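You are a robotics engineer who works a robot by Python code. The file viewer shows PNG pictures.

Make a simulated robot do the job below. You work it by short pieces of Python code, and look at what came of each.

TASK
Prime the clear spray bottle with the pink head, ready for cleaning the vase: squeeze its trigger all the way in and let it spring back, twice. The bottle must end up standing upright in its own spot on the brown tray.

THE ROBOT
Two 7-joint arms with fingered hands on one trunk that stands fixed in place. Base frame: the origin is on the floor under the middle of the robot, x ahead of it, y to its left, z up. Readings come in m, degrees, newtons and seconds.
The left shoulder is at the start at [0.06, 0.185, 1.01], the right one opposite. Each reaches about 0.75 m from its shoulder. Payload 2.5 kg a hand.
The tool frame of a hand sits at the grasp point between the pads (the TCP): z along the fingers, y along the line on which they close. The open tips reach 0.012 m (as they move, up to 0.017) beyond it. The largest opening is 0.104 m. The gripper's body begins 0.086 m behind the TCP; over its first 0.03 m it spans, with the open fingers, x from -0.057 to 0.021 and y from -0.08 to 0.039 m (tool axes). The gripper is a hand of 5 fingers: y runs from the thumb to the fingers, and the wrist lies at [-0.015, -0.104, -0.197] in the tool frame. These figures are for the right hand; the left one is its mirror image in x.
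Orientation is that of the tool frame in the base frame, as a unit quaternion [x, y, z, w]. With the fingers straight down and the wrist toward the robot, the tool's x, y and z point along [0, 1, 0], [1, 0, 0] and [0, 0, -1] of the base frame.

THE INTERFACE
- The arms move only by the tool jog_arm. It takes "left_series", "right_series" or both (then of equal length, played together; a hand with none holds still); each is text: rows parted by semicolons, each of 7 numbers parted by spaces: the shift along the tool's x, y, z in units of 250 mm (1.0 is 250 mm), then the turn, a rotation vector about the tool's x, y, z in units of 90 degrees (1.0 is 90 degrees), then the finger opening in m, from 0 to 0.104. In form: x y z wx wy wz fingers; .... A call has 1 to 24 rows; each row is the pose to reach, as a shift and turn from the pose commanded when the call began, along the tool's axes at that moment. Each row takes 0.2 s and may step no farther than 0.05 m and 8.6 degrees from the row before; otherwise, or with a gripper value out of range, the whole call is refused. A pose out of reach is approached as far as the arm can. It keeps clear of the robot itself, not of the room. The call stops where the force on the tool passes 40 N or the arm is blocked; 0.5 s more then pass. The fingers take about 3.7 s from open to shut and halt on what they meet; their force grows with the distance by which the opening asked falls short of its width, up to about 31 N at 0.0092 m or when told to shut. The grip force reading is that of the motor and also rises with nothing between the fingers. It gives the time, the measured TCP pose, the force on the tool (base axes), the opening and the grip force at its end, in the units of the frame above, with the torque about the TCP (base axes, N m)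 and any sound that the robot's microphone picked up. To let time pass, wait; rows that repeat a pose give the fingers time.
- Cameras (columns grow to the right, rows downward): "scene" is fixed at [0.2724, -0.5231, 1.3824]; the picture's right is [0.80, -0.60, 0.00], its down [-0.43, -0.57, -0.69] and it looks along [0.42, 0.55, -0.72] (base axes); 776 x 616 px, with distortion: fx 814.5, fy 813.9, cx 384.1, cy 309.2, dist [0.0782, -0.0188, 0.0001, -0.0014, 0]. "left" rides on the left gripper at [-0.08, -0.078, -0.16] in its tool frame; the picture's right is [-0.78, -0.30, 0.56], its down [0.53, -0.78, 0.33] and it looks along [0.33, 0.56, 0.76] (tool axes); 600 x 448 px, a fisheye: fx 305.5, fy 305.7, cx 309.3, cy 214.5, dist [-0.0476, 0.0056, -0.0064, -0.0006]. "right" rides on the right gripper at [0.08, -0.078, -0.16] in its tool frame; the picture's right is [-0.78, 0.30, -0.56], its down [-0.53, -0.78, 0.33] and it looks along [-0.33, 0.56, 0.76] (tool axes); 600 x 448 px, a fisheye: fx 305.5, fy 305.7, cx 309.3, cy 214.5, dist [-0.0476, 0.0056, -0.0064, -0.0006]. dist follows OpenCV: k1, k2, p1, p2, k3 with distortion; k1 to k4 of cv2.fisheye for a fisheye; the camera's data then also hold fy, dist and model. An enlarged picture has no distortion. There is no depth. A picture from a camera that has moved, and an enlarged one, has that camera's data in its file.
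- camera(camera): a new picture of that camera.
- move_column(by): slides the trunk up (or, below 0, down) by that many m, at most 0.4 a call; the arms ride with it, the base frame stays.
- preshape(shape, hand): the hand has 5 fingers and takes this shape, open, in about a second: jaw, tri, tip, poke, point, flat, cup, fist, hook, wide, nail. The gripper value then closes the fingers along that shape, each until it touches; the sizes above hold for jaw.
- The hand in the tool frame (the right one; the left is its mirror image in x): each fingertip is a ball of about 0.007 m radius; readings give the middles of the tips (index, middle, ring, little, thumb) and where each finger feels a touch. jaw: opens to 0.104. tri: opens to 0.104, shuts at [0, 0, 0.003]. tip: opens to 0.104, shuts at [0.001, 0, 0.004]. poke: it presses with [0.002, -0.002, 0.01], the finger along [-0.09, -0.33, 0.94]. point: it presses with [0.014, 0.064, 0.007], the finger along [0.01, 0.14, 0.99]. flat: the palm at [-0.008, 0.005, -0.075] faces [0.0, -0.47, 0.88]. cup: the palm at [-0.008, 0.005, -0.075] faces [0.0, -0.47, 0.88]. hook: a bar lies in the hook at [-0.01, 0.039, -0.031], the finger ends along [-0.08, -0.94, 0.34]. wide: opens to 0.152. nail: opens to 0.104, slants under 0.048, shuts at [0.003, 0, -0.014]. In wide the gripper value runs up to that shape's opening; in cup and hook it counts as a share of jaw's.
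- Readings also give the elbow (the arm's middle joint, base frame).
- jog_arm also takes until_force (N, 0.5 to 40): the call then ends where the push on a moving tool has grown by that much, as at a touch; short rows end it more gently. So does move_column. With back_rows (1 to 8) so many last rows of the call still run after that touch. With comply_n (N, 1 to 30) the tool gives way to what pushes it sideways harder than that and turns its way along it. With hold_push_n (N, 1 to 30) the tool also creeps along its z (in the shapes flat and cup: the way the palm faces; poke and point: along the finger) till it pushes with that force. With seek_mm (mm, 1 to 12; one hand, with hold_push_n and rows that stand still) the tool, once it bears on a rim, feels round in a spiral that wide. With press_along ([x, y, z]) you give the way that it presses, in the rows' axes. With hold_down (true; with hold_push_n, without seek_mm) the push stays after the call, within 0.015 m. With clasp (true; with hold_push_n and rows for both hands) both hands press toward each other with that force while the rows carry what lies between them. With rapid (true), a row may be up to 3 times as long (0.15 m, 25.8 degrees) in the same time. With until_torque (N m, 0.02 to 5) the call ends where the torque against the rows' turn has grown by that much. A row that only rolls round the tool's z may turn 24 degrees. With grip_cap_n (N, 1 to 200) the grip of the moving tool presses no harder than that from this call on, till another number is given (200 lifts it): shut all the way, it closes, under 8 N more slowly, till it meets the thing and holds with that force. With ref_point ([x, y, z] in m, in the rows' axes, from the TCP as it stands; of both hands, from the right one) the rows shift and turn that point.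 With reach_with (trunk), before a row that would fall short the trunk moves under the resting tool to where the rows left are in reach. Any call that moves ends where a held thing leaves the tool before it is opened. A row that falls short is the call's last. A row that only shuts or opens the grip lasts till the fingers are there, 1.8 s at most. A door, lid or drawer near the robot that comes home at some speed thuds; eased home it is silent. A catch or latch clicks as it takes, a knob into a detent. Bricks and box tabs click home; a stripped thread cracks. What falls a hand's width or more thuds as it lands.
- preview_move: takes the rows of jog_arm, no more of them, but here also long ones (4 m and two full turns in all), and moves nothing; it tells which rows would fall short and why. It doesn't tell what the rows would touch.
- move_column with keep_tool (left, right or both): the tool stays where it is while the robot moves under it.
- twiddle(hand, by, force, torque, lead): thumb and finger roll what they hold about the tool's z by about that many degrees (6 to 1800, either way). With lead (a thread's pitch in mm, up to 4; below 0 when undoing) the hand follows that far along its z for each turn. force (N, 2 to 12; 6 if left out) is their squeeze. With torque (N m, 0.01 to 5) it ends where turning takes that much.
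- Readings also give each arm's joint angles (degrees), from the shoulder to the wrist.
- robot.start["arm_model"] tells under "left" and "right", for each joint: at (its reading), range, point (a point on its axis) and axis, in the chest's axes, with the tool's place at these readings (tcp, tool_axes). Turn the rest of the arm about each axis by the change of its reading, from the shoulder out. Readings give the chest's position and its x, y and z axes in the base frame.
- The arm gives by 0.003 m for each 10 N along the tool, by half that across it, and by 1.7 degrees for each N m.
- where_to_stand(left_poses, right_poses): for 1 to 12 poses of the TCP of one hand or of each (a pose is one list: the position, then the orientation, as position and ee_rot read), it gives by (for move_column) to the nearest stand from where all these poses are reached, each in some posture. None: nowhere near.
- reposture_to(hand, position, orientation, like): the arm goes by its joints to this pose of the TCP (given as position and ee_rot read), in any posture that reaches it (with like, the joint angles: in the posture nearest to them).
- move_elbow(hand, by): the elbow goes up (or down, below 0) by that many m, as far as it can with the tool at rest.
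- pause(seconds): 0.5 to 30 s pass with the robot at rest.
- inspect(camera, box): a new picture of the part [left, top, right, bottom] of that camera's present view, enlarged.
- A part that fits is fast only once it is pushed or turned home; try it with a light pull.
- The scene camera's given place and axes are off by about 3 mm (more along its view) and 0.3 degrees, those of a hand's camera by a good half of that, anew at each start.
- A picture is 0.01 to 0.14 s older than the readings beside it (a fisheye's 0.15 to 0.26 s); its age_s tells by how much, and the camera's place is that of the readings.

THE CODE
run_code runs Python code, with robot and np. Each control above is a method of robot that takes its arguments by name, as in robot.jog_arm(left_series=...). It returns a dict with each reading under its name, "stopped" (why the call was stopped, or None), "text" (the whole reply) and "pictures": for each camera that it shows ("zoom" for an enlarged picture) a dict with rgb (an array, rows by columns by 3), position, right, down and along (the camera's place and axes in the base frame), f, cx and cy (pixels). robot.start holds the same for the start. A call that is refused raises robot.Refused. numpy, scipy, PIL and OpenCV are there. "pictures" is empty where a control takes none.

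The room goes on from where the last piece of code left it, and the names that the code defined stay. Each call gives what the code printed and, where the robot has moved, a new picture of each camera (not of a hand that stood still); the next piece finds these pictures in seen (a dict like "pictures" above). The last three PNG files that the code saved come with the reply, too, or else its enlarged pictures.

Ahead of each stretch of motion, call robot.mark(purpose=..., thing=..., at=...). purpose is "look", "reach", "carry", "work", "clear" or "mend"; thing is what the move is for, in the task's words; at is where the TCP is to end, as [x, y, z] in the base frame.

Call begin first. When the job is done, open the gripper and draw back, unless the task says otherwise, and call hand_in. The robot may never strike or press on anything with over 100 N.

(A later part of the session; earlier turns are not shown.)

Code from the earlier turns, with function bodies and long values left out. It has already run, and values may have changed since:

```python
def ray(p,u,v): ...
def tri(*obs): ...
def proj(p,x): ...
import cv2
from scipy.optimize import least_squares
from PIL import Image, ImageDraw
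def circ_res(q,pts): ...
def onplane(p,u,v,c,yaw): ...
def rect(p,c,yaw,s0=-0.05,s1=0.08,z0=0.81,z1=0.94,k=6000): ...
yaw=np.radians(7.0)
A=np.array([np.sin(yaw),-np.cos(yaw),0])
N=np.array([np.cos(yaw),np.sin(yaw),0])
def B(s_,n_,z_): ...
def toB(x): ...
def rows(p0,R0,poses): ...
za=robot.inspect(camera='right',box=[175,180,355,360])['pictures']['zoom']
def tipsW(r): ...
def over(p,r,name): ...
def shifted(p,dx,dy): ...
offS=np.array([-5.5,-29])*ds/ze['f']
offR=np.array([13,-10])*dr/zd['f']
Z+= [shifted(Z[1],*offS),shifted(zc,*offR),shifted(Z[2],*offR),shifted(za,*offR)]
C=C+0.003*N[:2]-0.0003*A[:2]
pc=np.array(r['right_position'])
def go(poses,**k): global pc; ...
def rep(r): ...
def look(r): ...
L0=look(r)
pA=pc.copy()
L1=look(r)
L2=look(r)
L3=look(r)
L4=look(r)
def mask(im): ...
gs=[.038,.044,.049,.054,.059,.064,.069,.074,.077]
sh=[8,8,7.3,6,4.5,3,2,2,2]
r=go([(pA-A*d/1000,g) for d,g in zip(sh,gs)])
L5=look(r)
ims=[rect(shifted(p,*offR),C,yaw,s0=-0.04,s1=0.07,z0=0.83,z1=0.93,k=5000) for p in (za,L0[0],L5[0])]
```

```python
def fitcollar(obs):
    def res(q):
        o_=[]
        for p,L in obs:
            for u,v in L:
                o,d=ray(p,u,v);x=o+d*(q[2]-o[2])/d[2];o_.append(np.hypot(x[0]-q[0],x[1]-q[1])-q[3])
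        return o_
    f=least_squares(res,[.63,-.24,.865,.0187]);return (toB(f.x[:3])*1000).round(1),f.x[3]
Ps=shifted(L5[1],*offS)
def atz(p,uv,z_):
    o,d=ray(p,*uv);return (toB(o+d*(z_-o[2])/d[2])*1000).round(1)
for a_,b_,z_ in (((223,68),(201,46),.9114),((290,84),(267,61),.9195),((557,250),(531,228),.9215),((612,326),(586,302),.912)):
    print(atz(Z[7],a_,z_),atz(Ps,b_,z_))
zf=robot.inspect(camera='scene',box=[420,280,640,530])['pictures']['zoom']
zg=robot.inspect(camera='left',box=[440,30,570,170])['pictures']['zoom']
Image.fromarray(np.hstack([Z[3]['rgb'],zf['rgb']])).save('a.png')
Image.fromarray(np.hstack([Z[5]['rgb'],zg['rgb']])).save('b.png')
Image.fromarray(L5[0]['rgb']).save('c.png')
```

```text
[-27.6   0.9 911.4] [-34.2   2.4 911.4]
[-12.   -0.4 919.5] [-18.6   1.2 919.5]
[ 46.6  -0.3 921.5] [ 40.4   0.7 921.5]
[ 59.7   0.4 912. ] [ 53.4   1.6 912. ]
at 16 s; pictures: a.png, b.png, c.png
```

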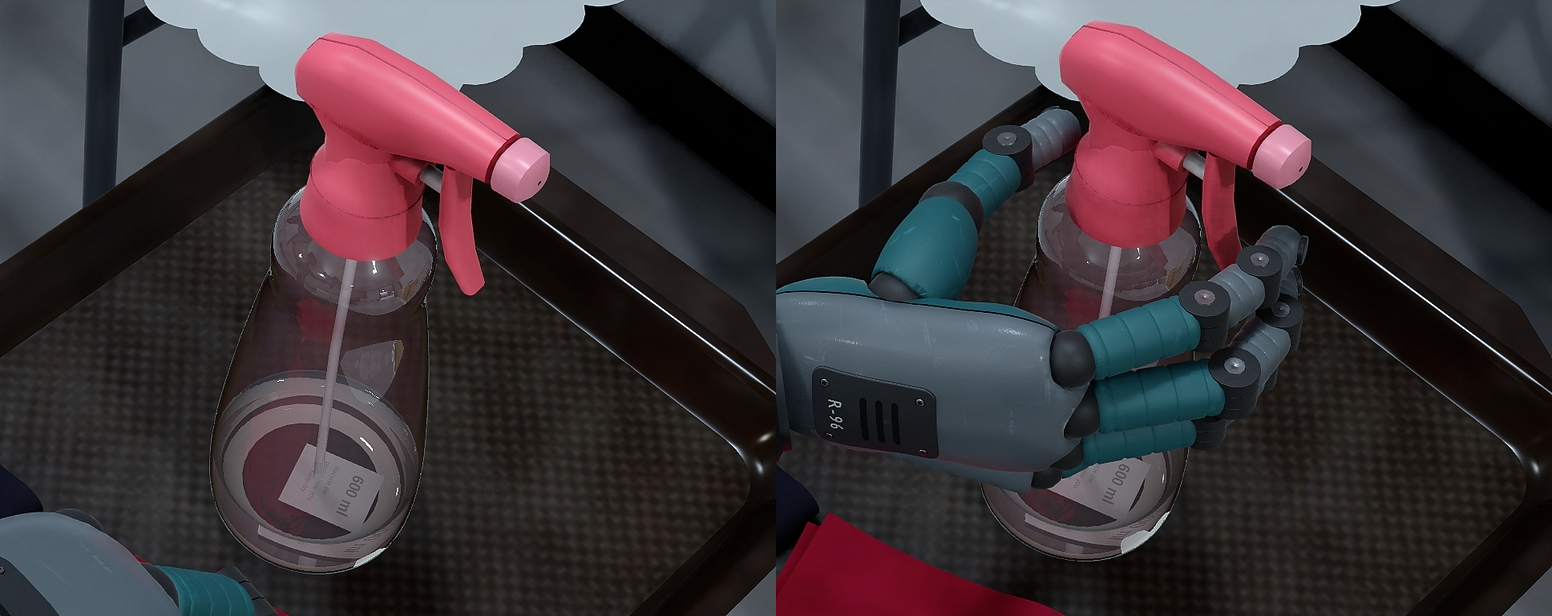

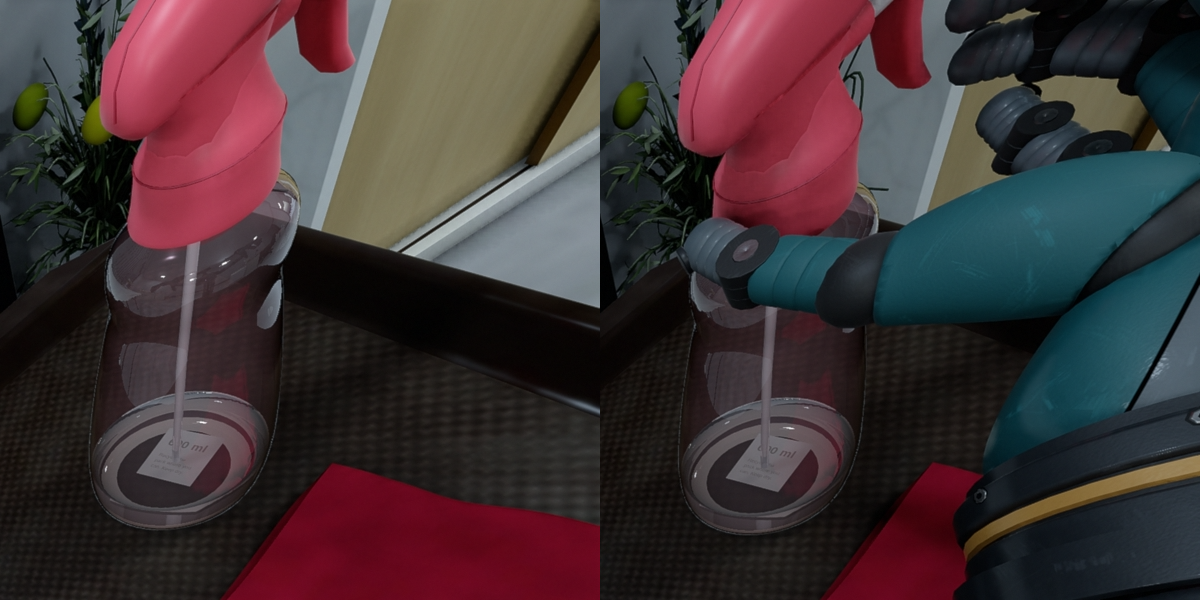

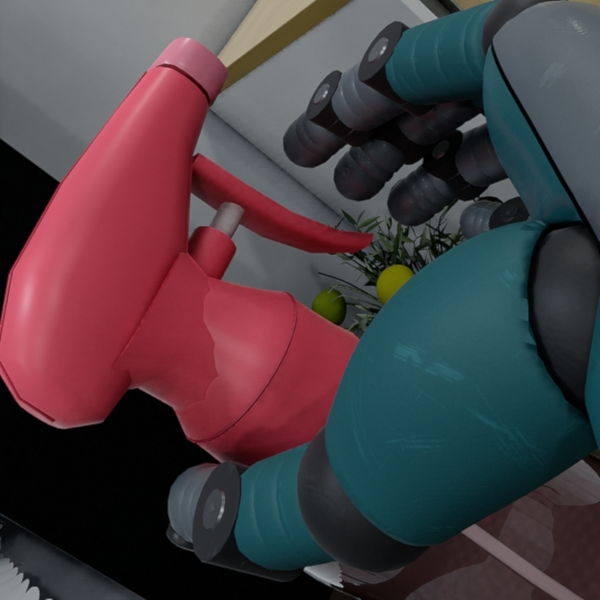

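```python
pB=pA+0.001*N
gs=[.072,.067,.062,.058,.054,.050,.046,.042,.038,.034,.031,.031,.031]
sh=[3.5,5,6,6.5,7,7.5,8,8,8,8,8,8,8]
robot.mark(purpose='work',thing='trigger of the clear spray bottle with the pink head',at=(pB-0.008*A).round(4).tolist())
r=go([(pB-A*d/1000,g) for d,g in zip(sh,gs)])
rep(r)
L6=look(r)
ims=[rect(shifted(p,*offR),C,yaw,s0=-0.04,s1=0.07,z0=0.83,z1=0.93,k=5000) for p in (L4[0],L6[0])]
Image.fromarray(np.hstack(ims)).save('a.png')
Image.fromarray(np.hstack([L4[2]['rgb'],L6[2]['rgb']])).save('b.png');Image.fromarray(np.hstack([L4[1]['rgb'],L6[1]['rgb']])).save('c.png')
```

```text
clock: 19.2
right_position: [0.629, -0.2457, 0.865]
right_ee_rot: [0.703, 0.081, 0.707, -0.005]
right_ft_force: [1.5, -0.1, -0.6]
right_mean force: [0.0, -0.07, 0.03]
right_ft_torque: [0.01, 0.04, 0.0]
right_grip_width: 0.0393
right_grasp_force: 19.1
right_shape: jaw
right_fingertips: [[0.006, 0.0292, 0.0037], [-0.0118, 0.0298, 0.0037], [-0.0278, 0.0243, -0.0002], [-0.0421, 0.0264, -0.012], [0.0002, -0.0267, 0.0028]]
right_touch: [[0.0073, 0.0257, 0.0039], [-0.011, 0.0266, 0.0039], -, -, [0.0003, -0.0233, 0.0032]]
right_joint angles: [28.0, 23.4, -31.1, 91.6, -52.3, -59.8, 161.1]
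right_elbow: [0.1925, -0.2828, 0.7926]
right joints allow a turn about the tool's z of: [230.0, -230.0]
heard: click
stopped None TCP B [  5.5  -2.3 865. ]
[[ 33.9   1.4 874.1]
 [ 36.4   1.3 856.5]
 [ 32.7  -2.6 840. ]
 [ 36.3 -14.4 826. ]
 [-21.    0.5 862.3]]
at 19 s; pictures: scene, right, a.png, b.png, c.png
```

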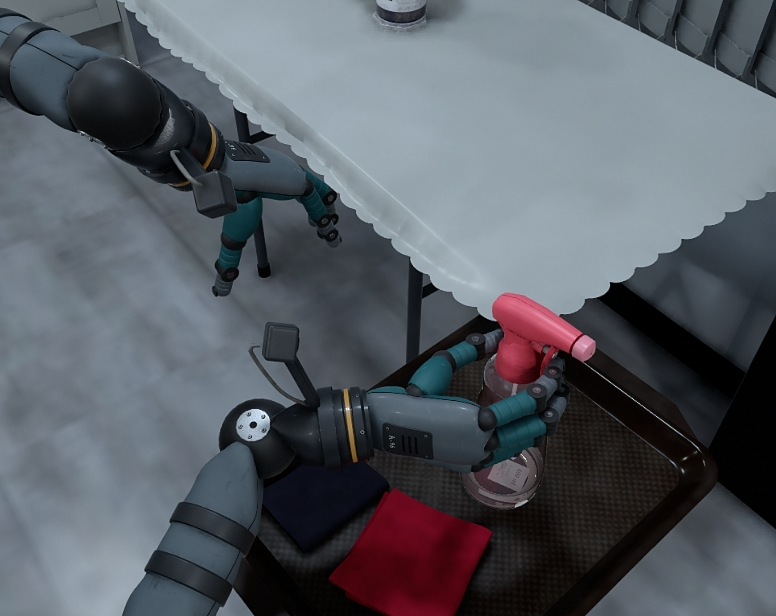

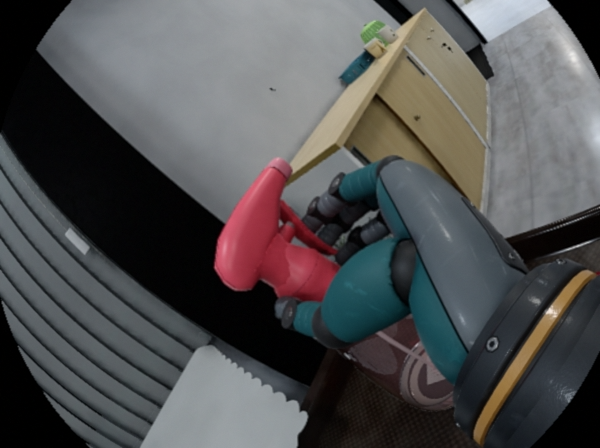

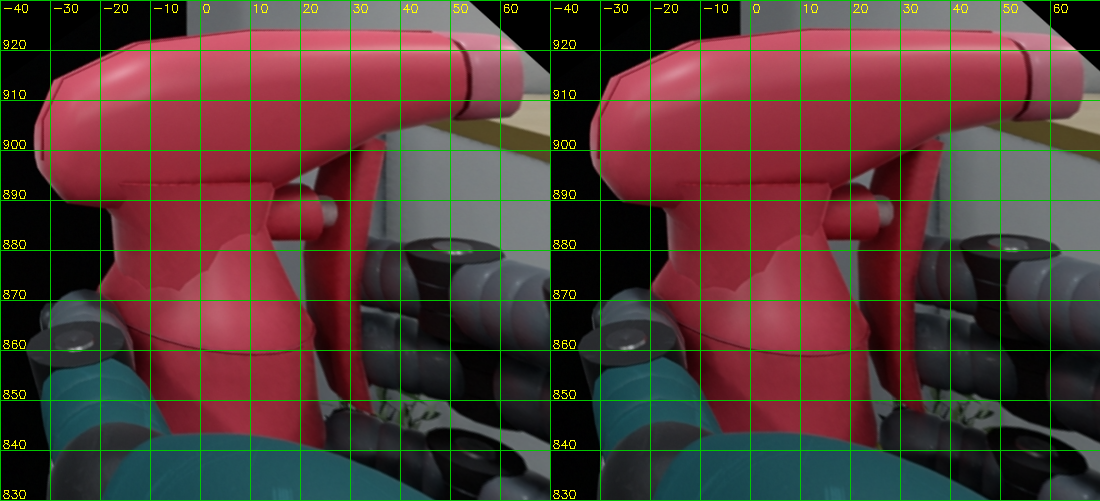

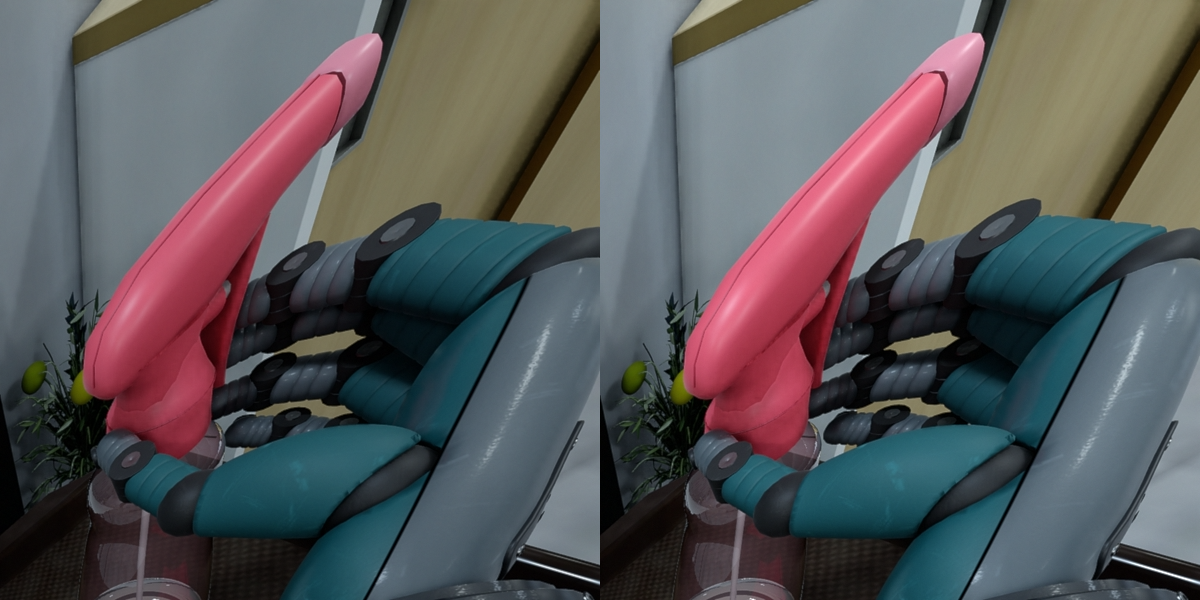

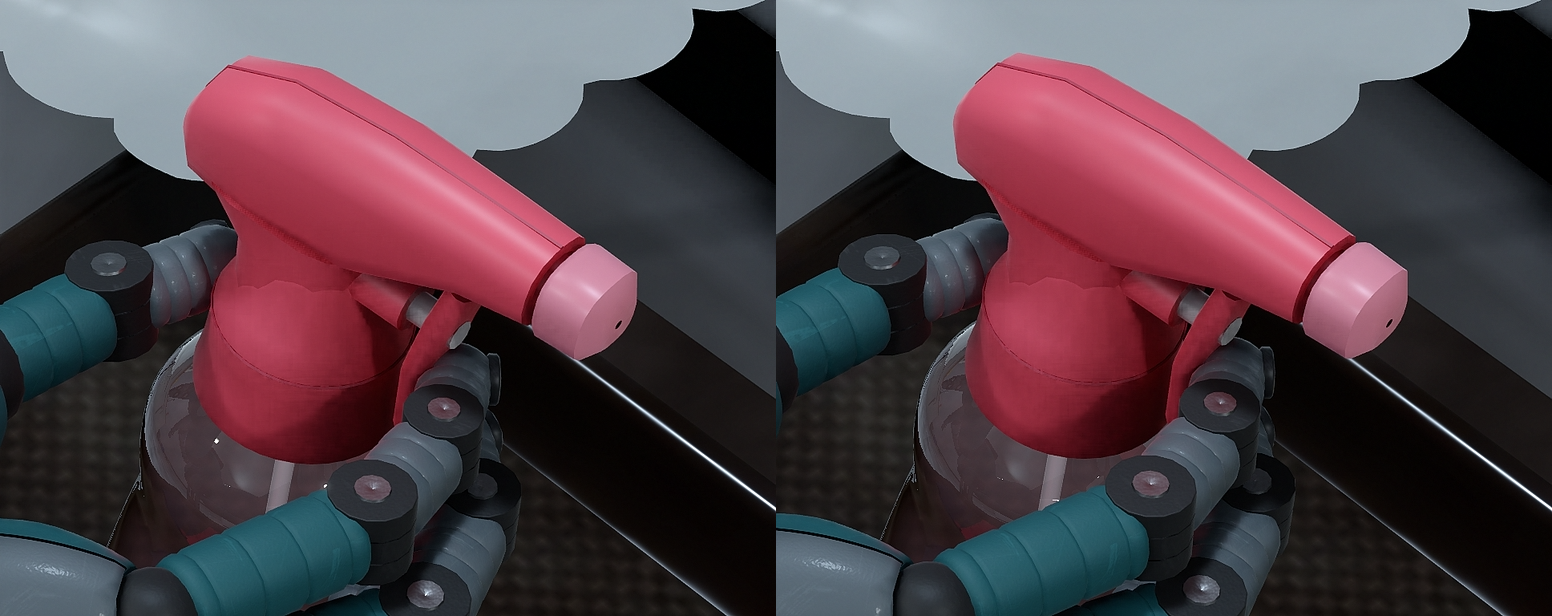

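```python
gs=[.038,.044,.049,.054,.059,.064,.069,.074,.079,.084,.089]
sh=[8,6.3,4,2,0.3,-1,-1.5,-1.5,-1.5,-1.5,-1.5]
robot.mark(purpose='work',thing='trigger of the clear spray bottle with the pink head',at=(pB+0.0015*A).round(4).tolist())
r=go([(pB-A*d/1000,g) for d,g in zip(sh,gs)])
rep(r)
L7=look(r)
```

```text
clock: 22.1
right_position: [0.6309, -0.2549, 0.8662]
right_ee_rot: [0.703, 0.081, 0.707, -0.005]
right_ft_force: [0.6, -0.5, 0.1]
right_mean force: [0.04, 0.25, 0.26]
right_ft_torque: [-0.01, -0.01, 0.0]
right_grip_width: 0.0894
right_grasp_force: 0.1
right_shape: jaw
right_fingertips: [[0.0056, 0.0509, 0.0044], [-0.0119, 0.0513, 0.0036], [-0.0282, 0.0504, 0.001], [-0.043, 0.0518, -0.0164], [0.0003, -0.0533, 0.0038]]
right_joint angles: [27.9, 24.4, -30.2, 91.2, -51.6, -58.6, 161.4]
right_elbow: [0.1909, -0.2893, 0.7978]
right joints allow a turn about the tool's z of: [230.0, -230.0]
stopped None TCP B [ 14.9  -1.6 866.2]
[[ 64.9   2.8 877.2]
 [ 67.2   2.  859.9]
 [ 68.   -0.6 843.6]
 [ 71.  -18.  829. ]
 [-38.1   2.2 860.8]]
at 22 s; pictures: scene, right, 054_zoom.png, 055_zoom.png, 056_zoom.png
```

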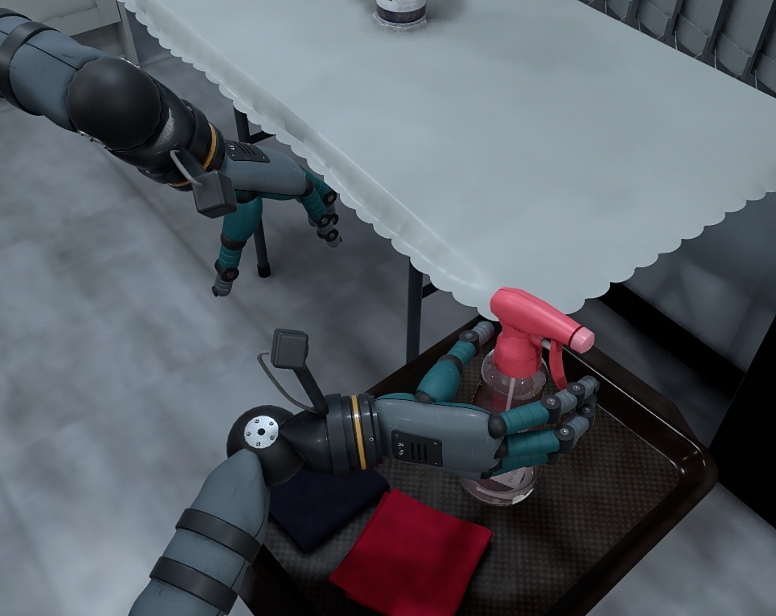

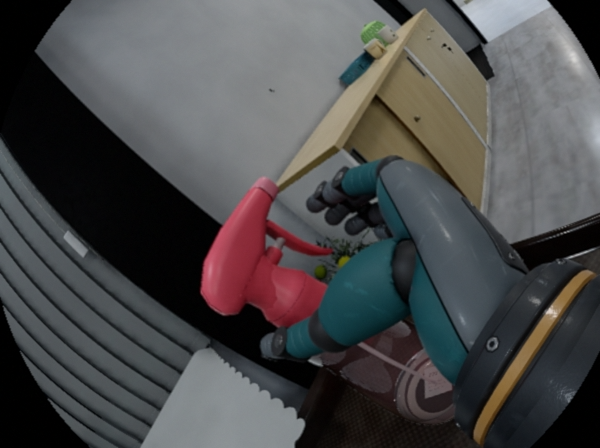

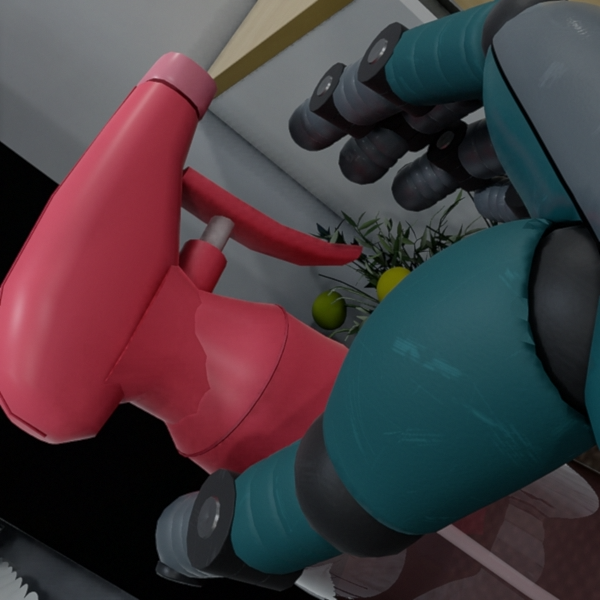

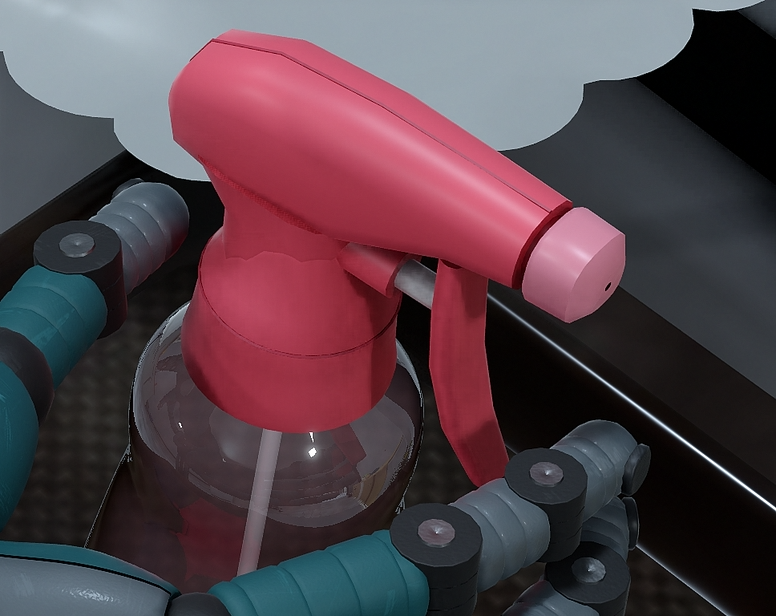

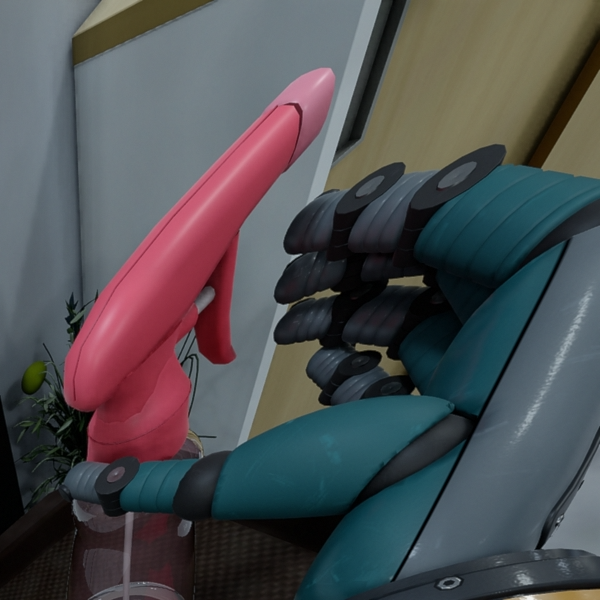

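```python
p1=pc.copy();end=p1-0.13*N-0.005*A
fr=[.03,.10,.22,.38,.56,.73,.87,.96,1]
gs=[.094,.099,.104,.104,.104,.104,.104,.104,.104]
robot.mark(purpose='clear',thing='clear spray bottle with the pink head',at=end.round(4).tolist())
r=go([(p1+(end-p1)*f,g) for f,g in zip(fr,gs)])
rep(r)
zf=robot.inspect(camera='scene',box=[420,280,640,530])['pictures']['zoom']
zh=robot.inspect(camera='scene',box=[470,280,610,420])['pictures']['zoom']
zg=robot.inspect(camera='left',box=[440,30,570,170])['pictures']['zoom']
Image.fromarray(np.hstack([Z[3]['rgb'],zf['rgb']])).save('a.png')
Image.fromarray(np.hstack([Z[5]['rgb'],zg['rgb']])).save('b.png')
Image.fromarray(zh['rgb']).save('c.png')
for a_,b_,z_ in (((223,68),(212,40),.9114),((612,326),(608,286),.912)):
    print(atz(Z[7],a_,z_),atz(Ps,b_,z_))
```

```text
clock: 24.3
right_position: [0.5005, -0.2663, 0.8665]
right_ee_rot: [0.702, 0.081, 0.707, -0.005]
right_ft_force: [0.0, 0.5, -0.7]
right_ft_torque: [-0.03, 0.0, 0.01]
right_grip_width: 0.0991
right_grasp_force: 0.0
right_shape: jaw
right_fingertips: [[0.0068, 0.0591, 0.003], [-0.0109, 0.0589, 0.0032], [-0.0283, 0.0581, -0.0003], [-0.0416, 0.0538, -0.0176], [-0.0006, -0.0595, 0.0013]]
right_joint angles: [2.1, 35.1, -24.2, 123.4, -53.6, -68.0, 159.1]
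right_elbow: [0.0857, -0.3329, 0.7852]
right joints allow a turn about the tool's z of: [130.0, -180.0]
stopped None TCP B [  10.3 -132.4  866.5]
[[  68.3 -129.4  879.6]
 [  70.  -129.2  862. ]
 [  71.1 -132.7  844.6]
 [  68.3 -150.   830.9]
 [ -48.8 -131.1  859.5]]
[-27.6   0.9 911.4] [-33.8   5.1 911.4]
[ 59.7   0.4 912. ] [ 53.8   7.4 912. ]
at 24 s; pictures: scene, right, a.png, b.png, c.png
```

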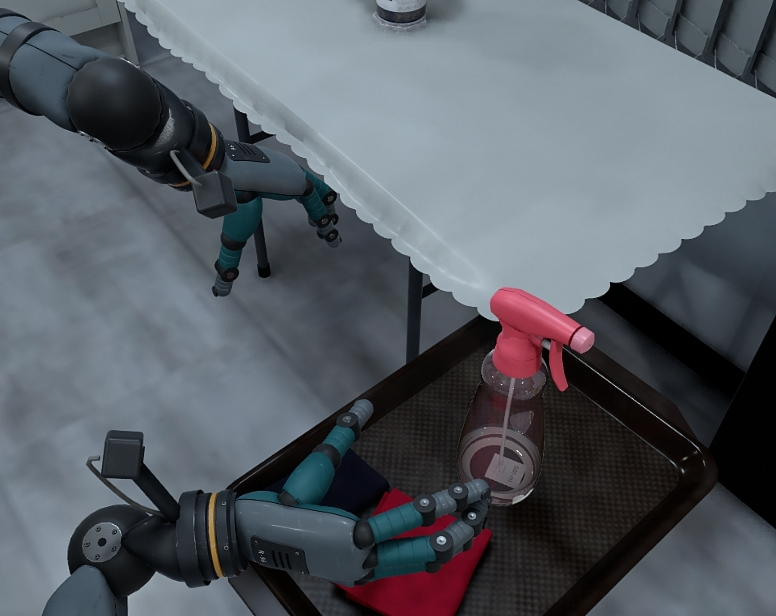

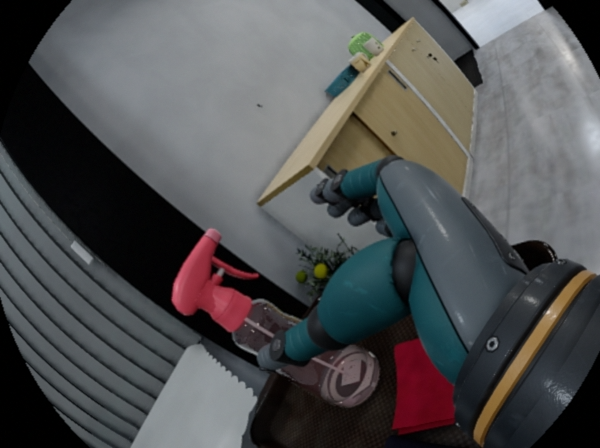

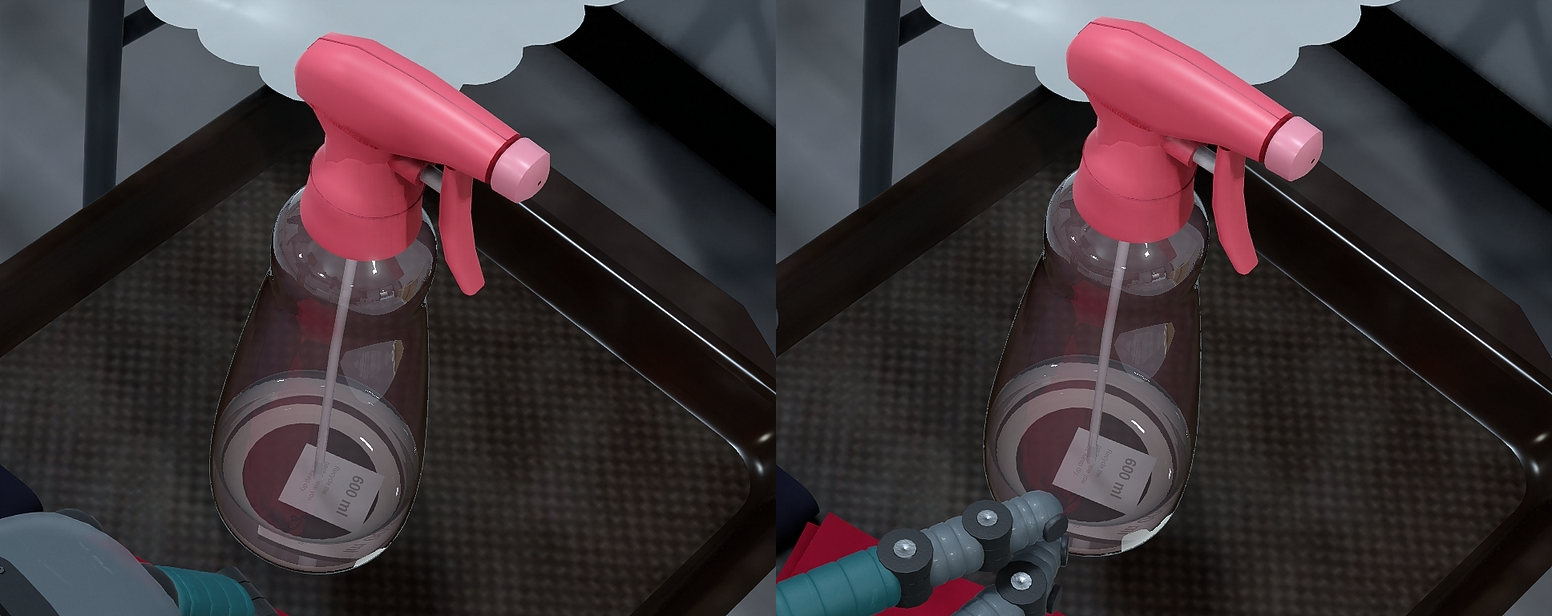

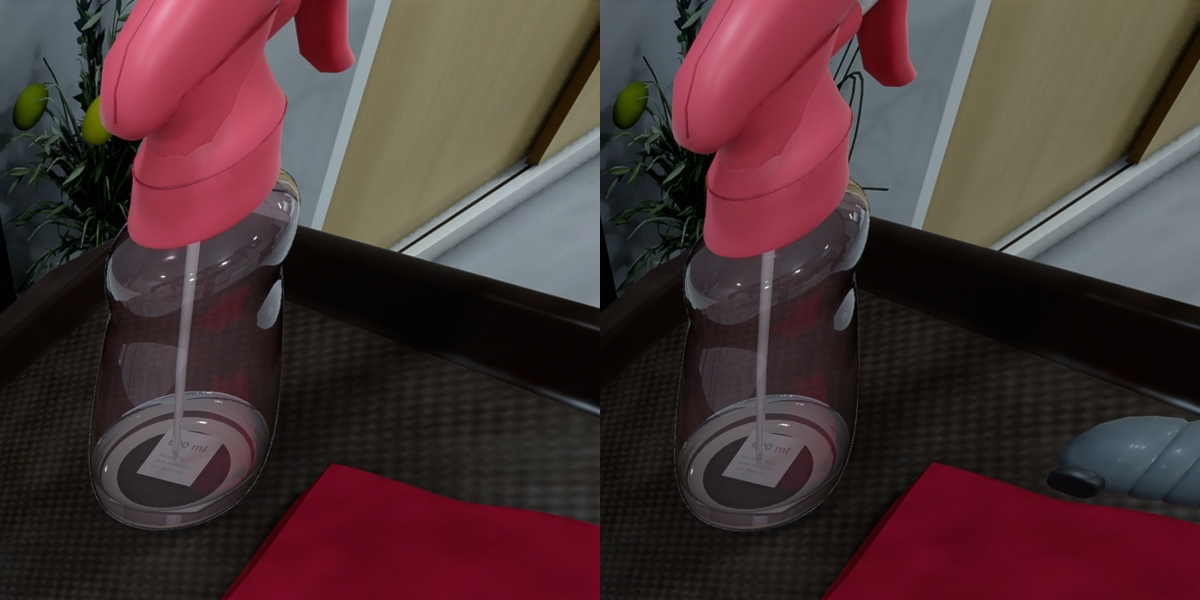

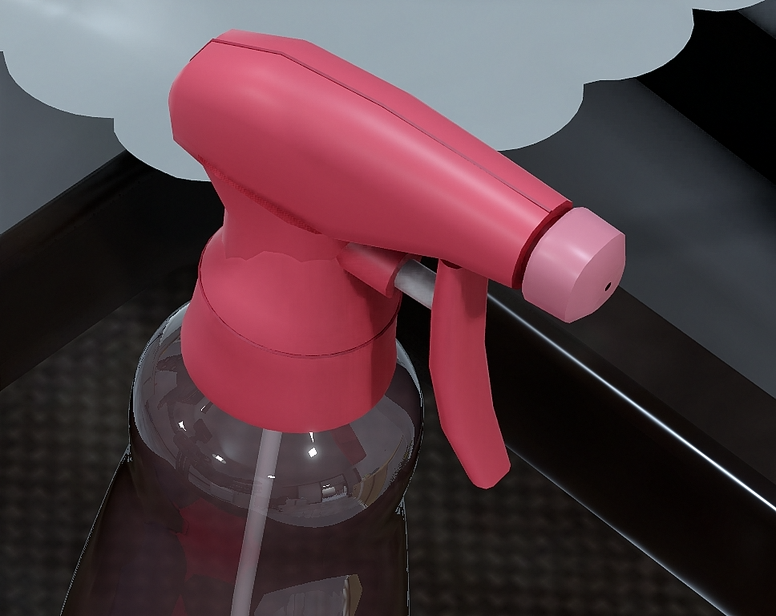

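Request:
hand_in()

```text
Handed in.
```

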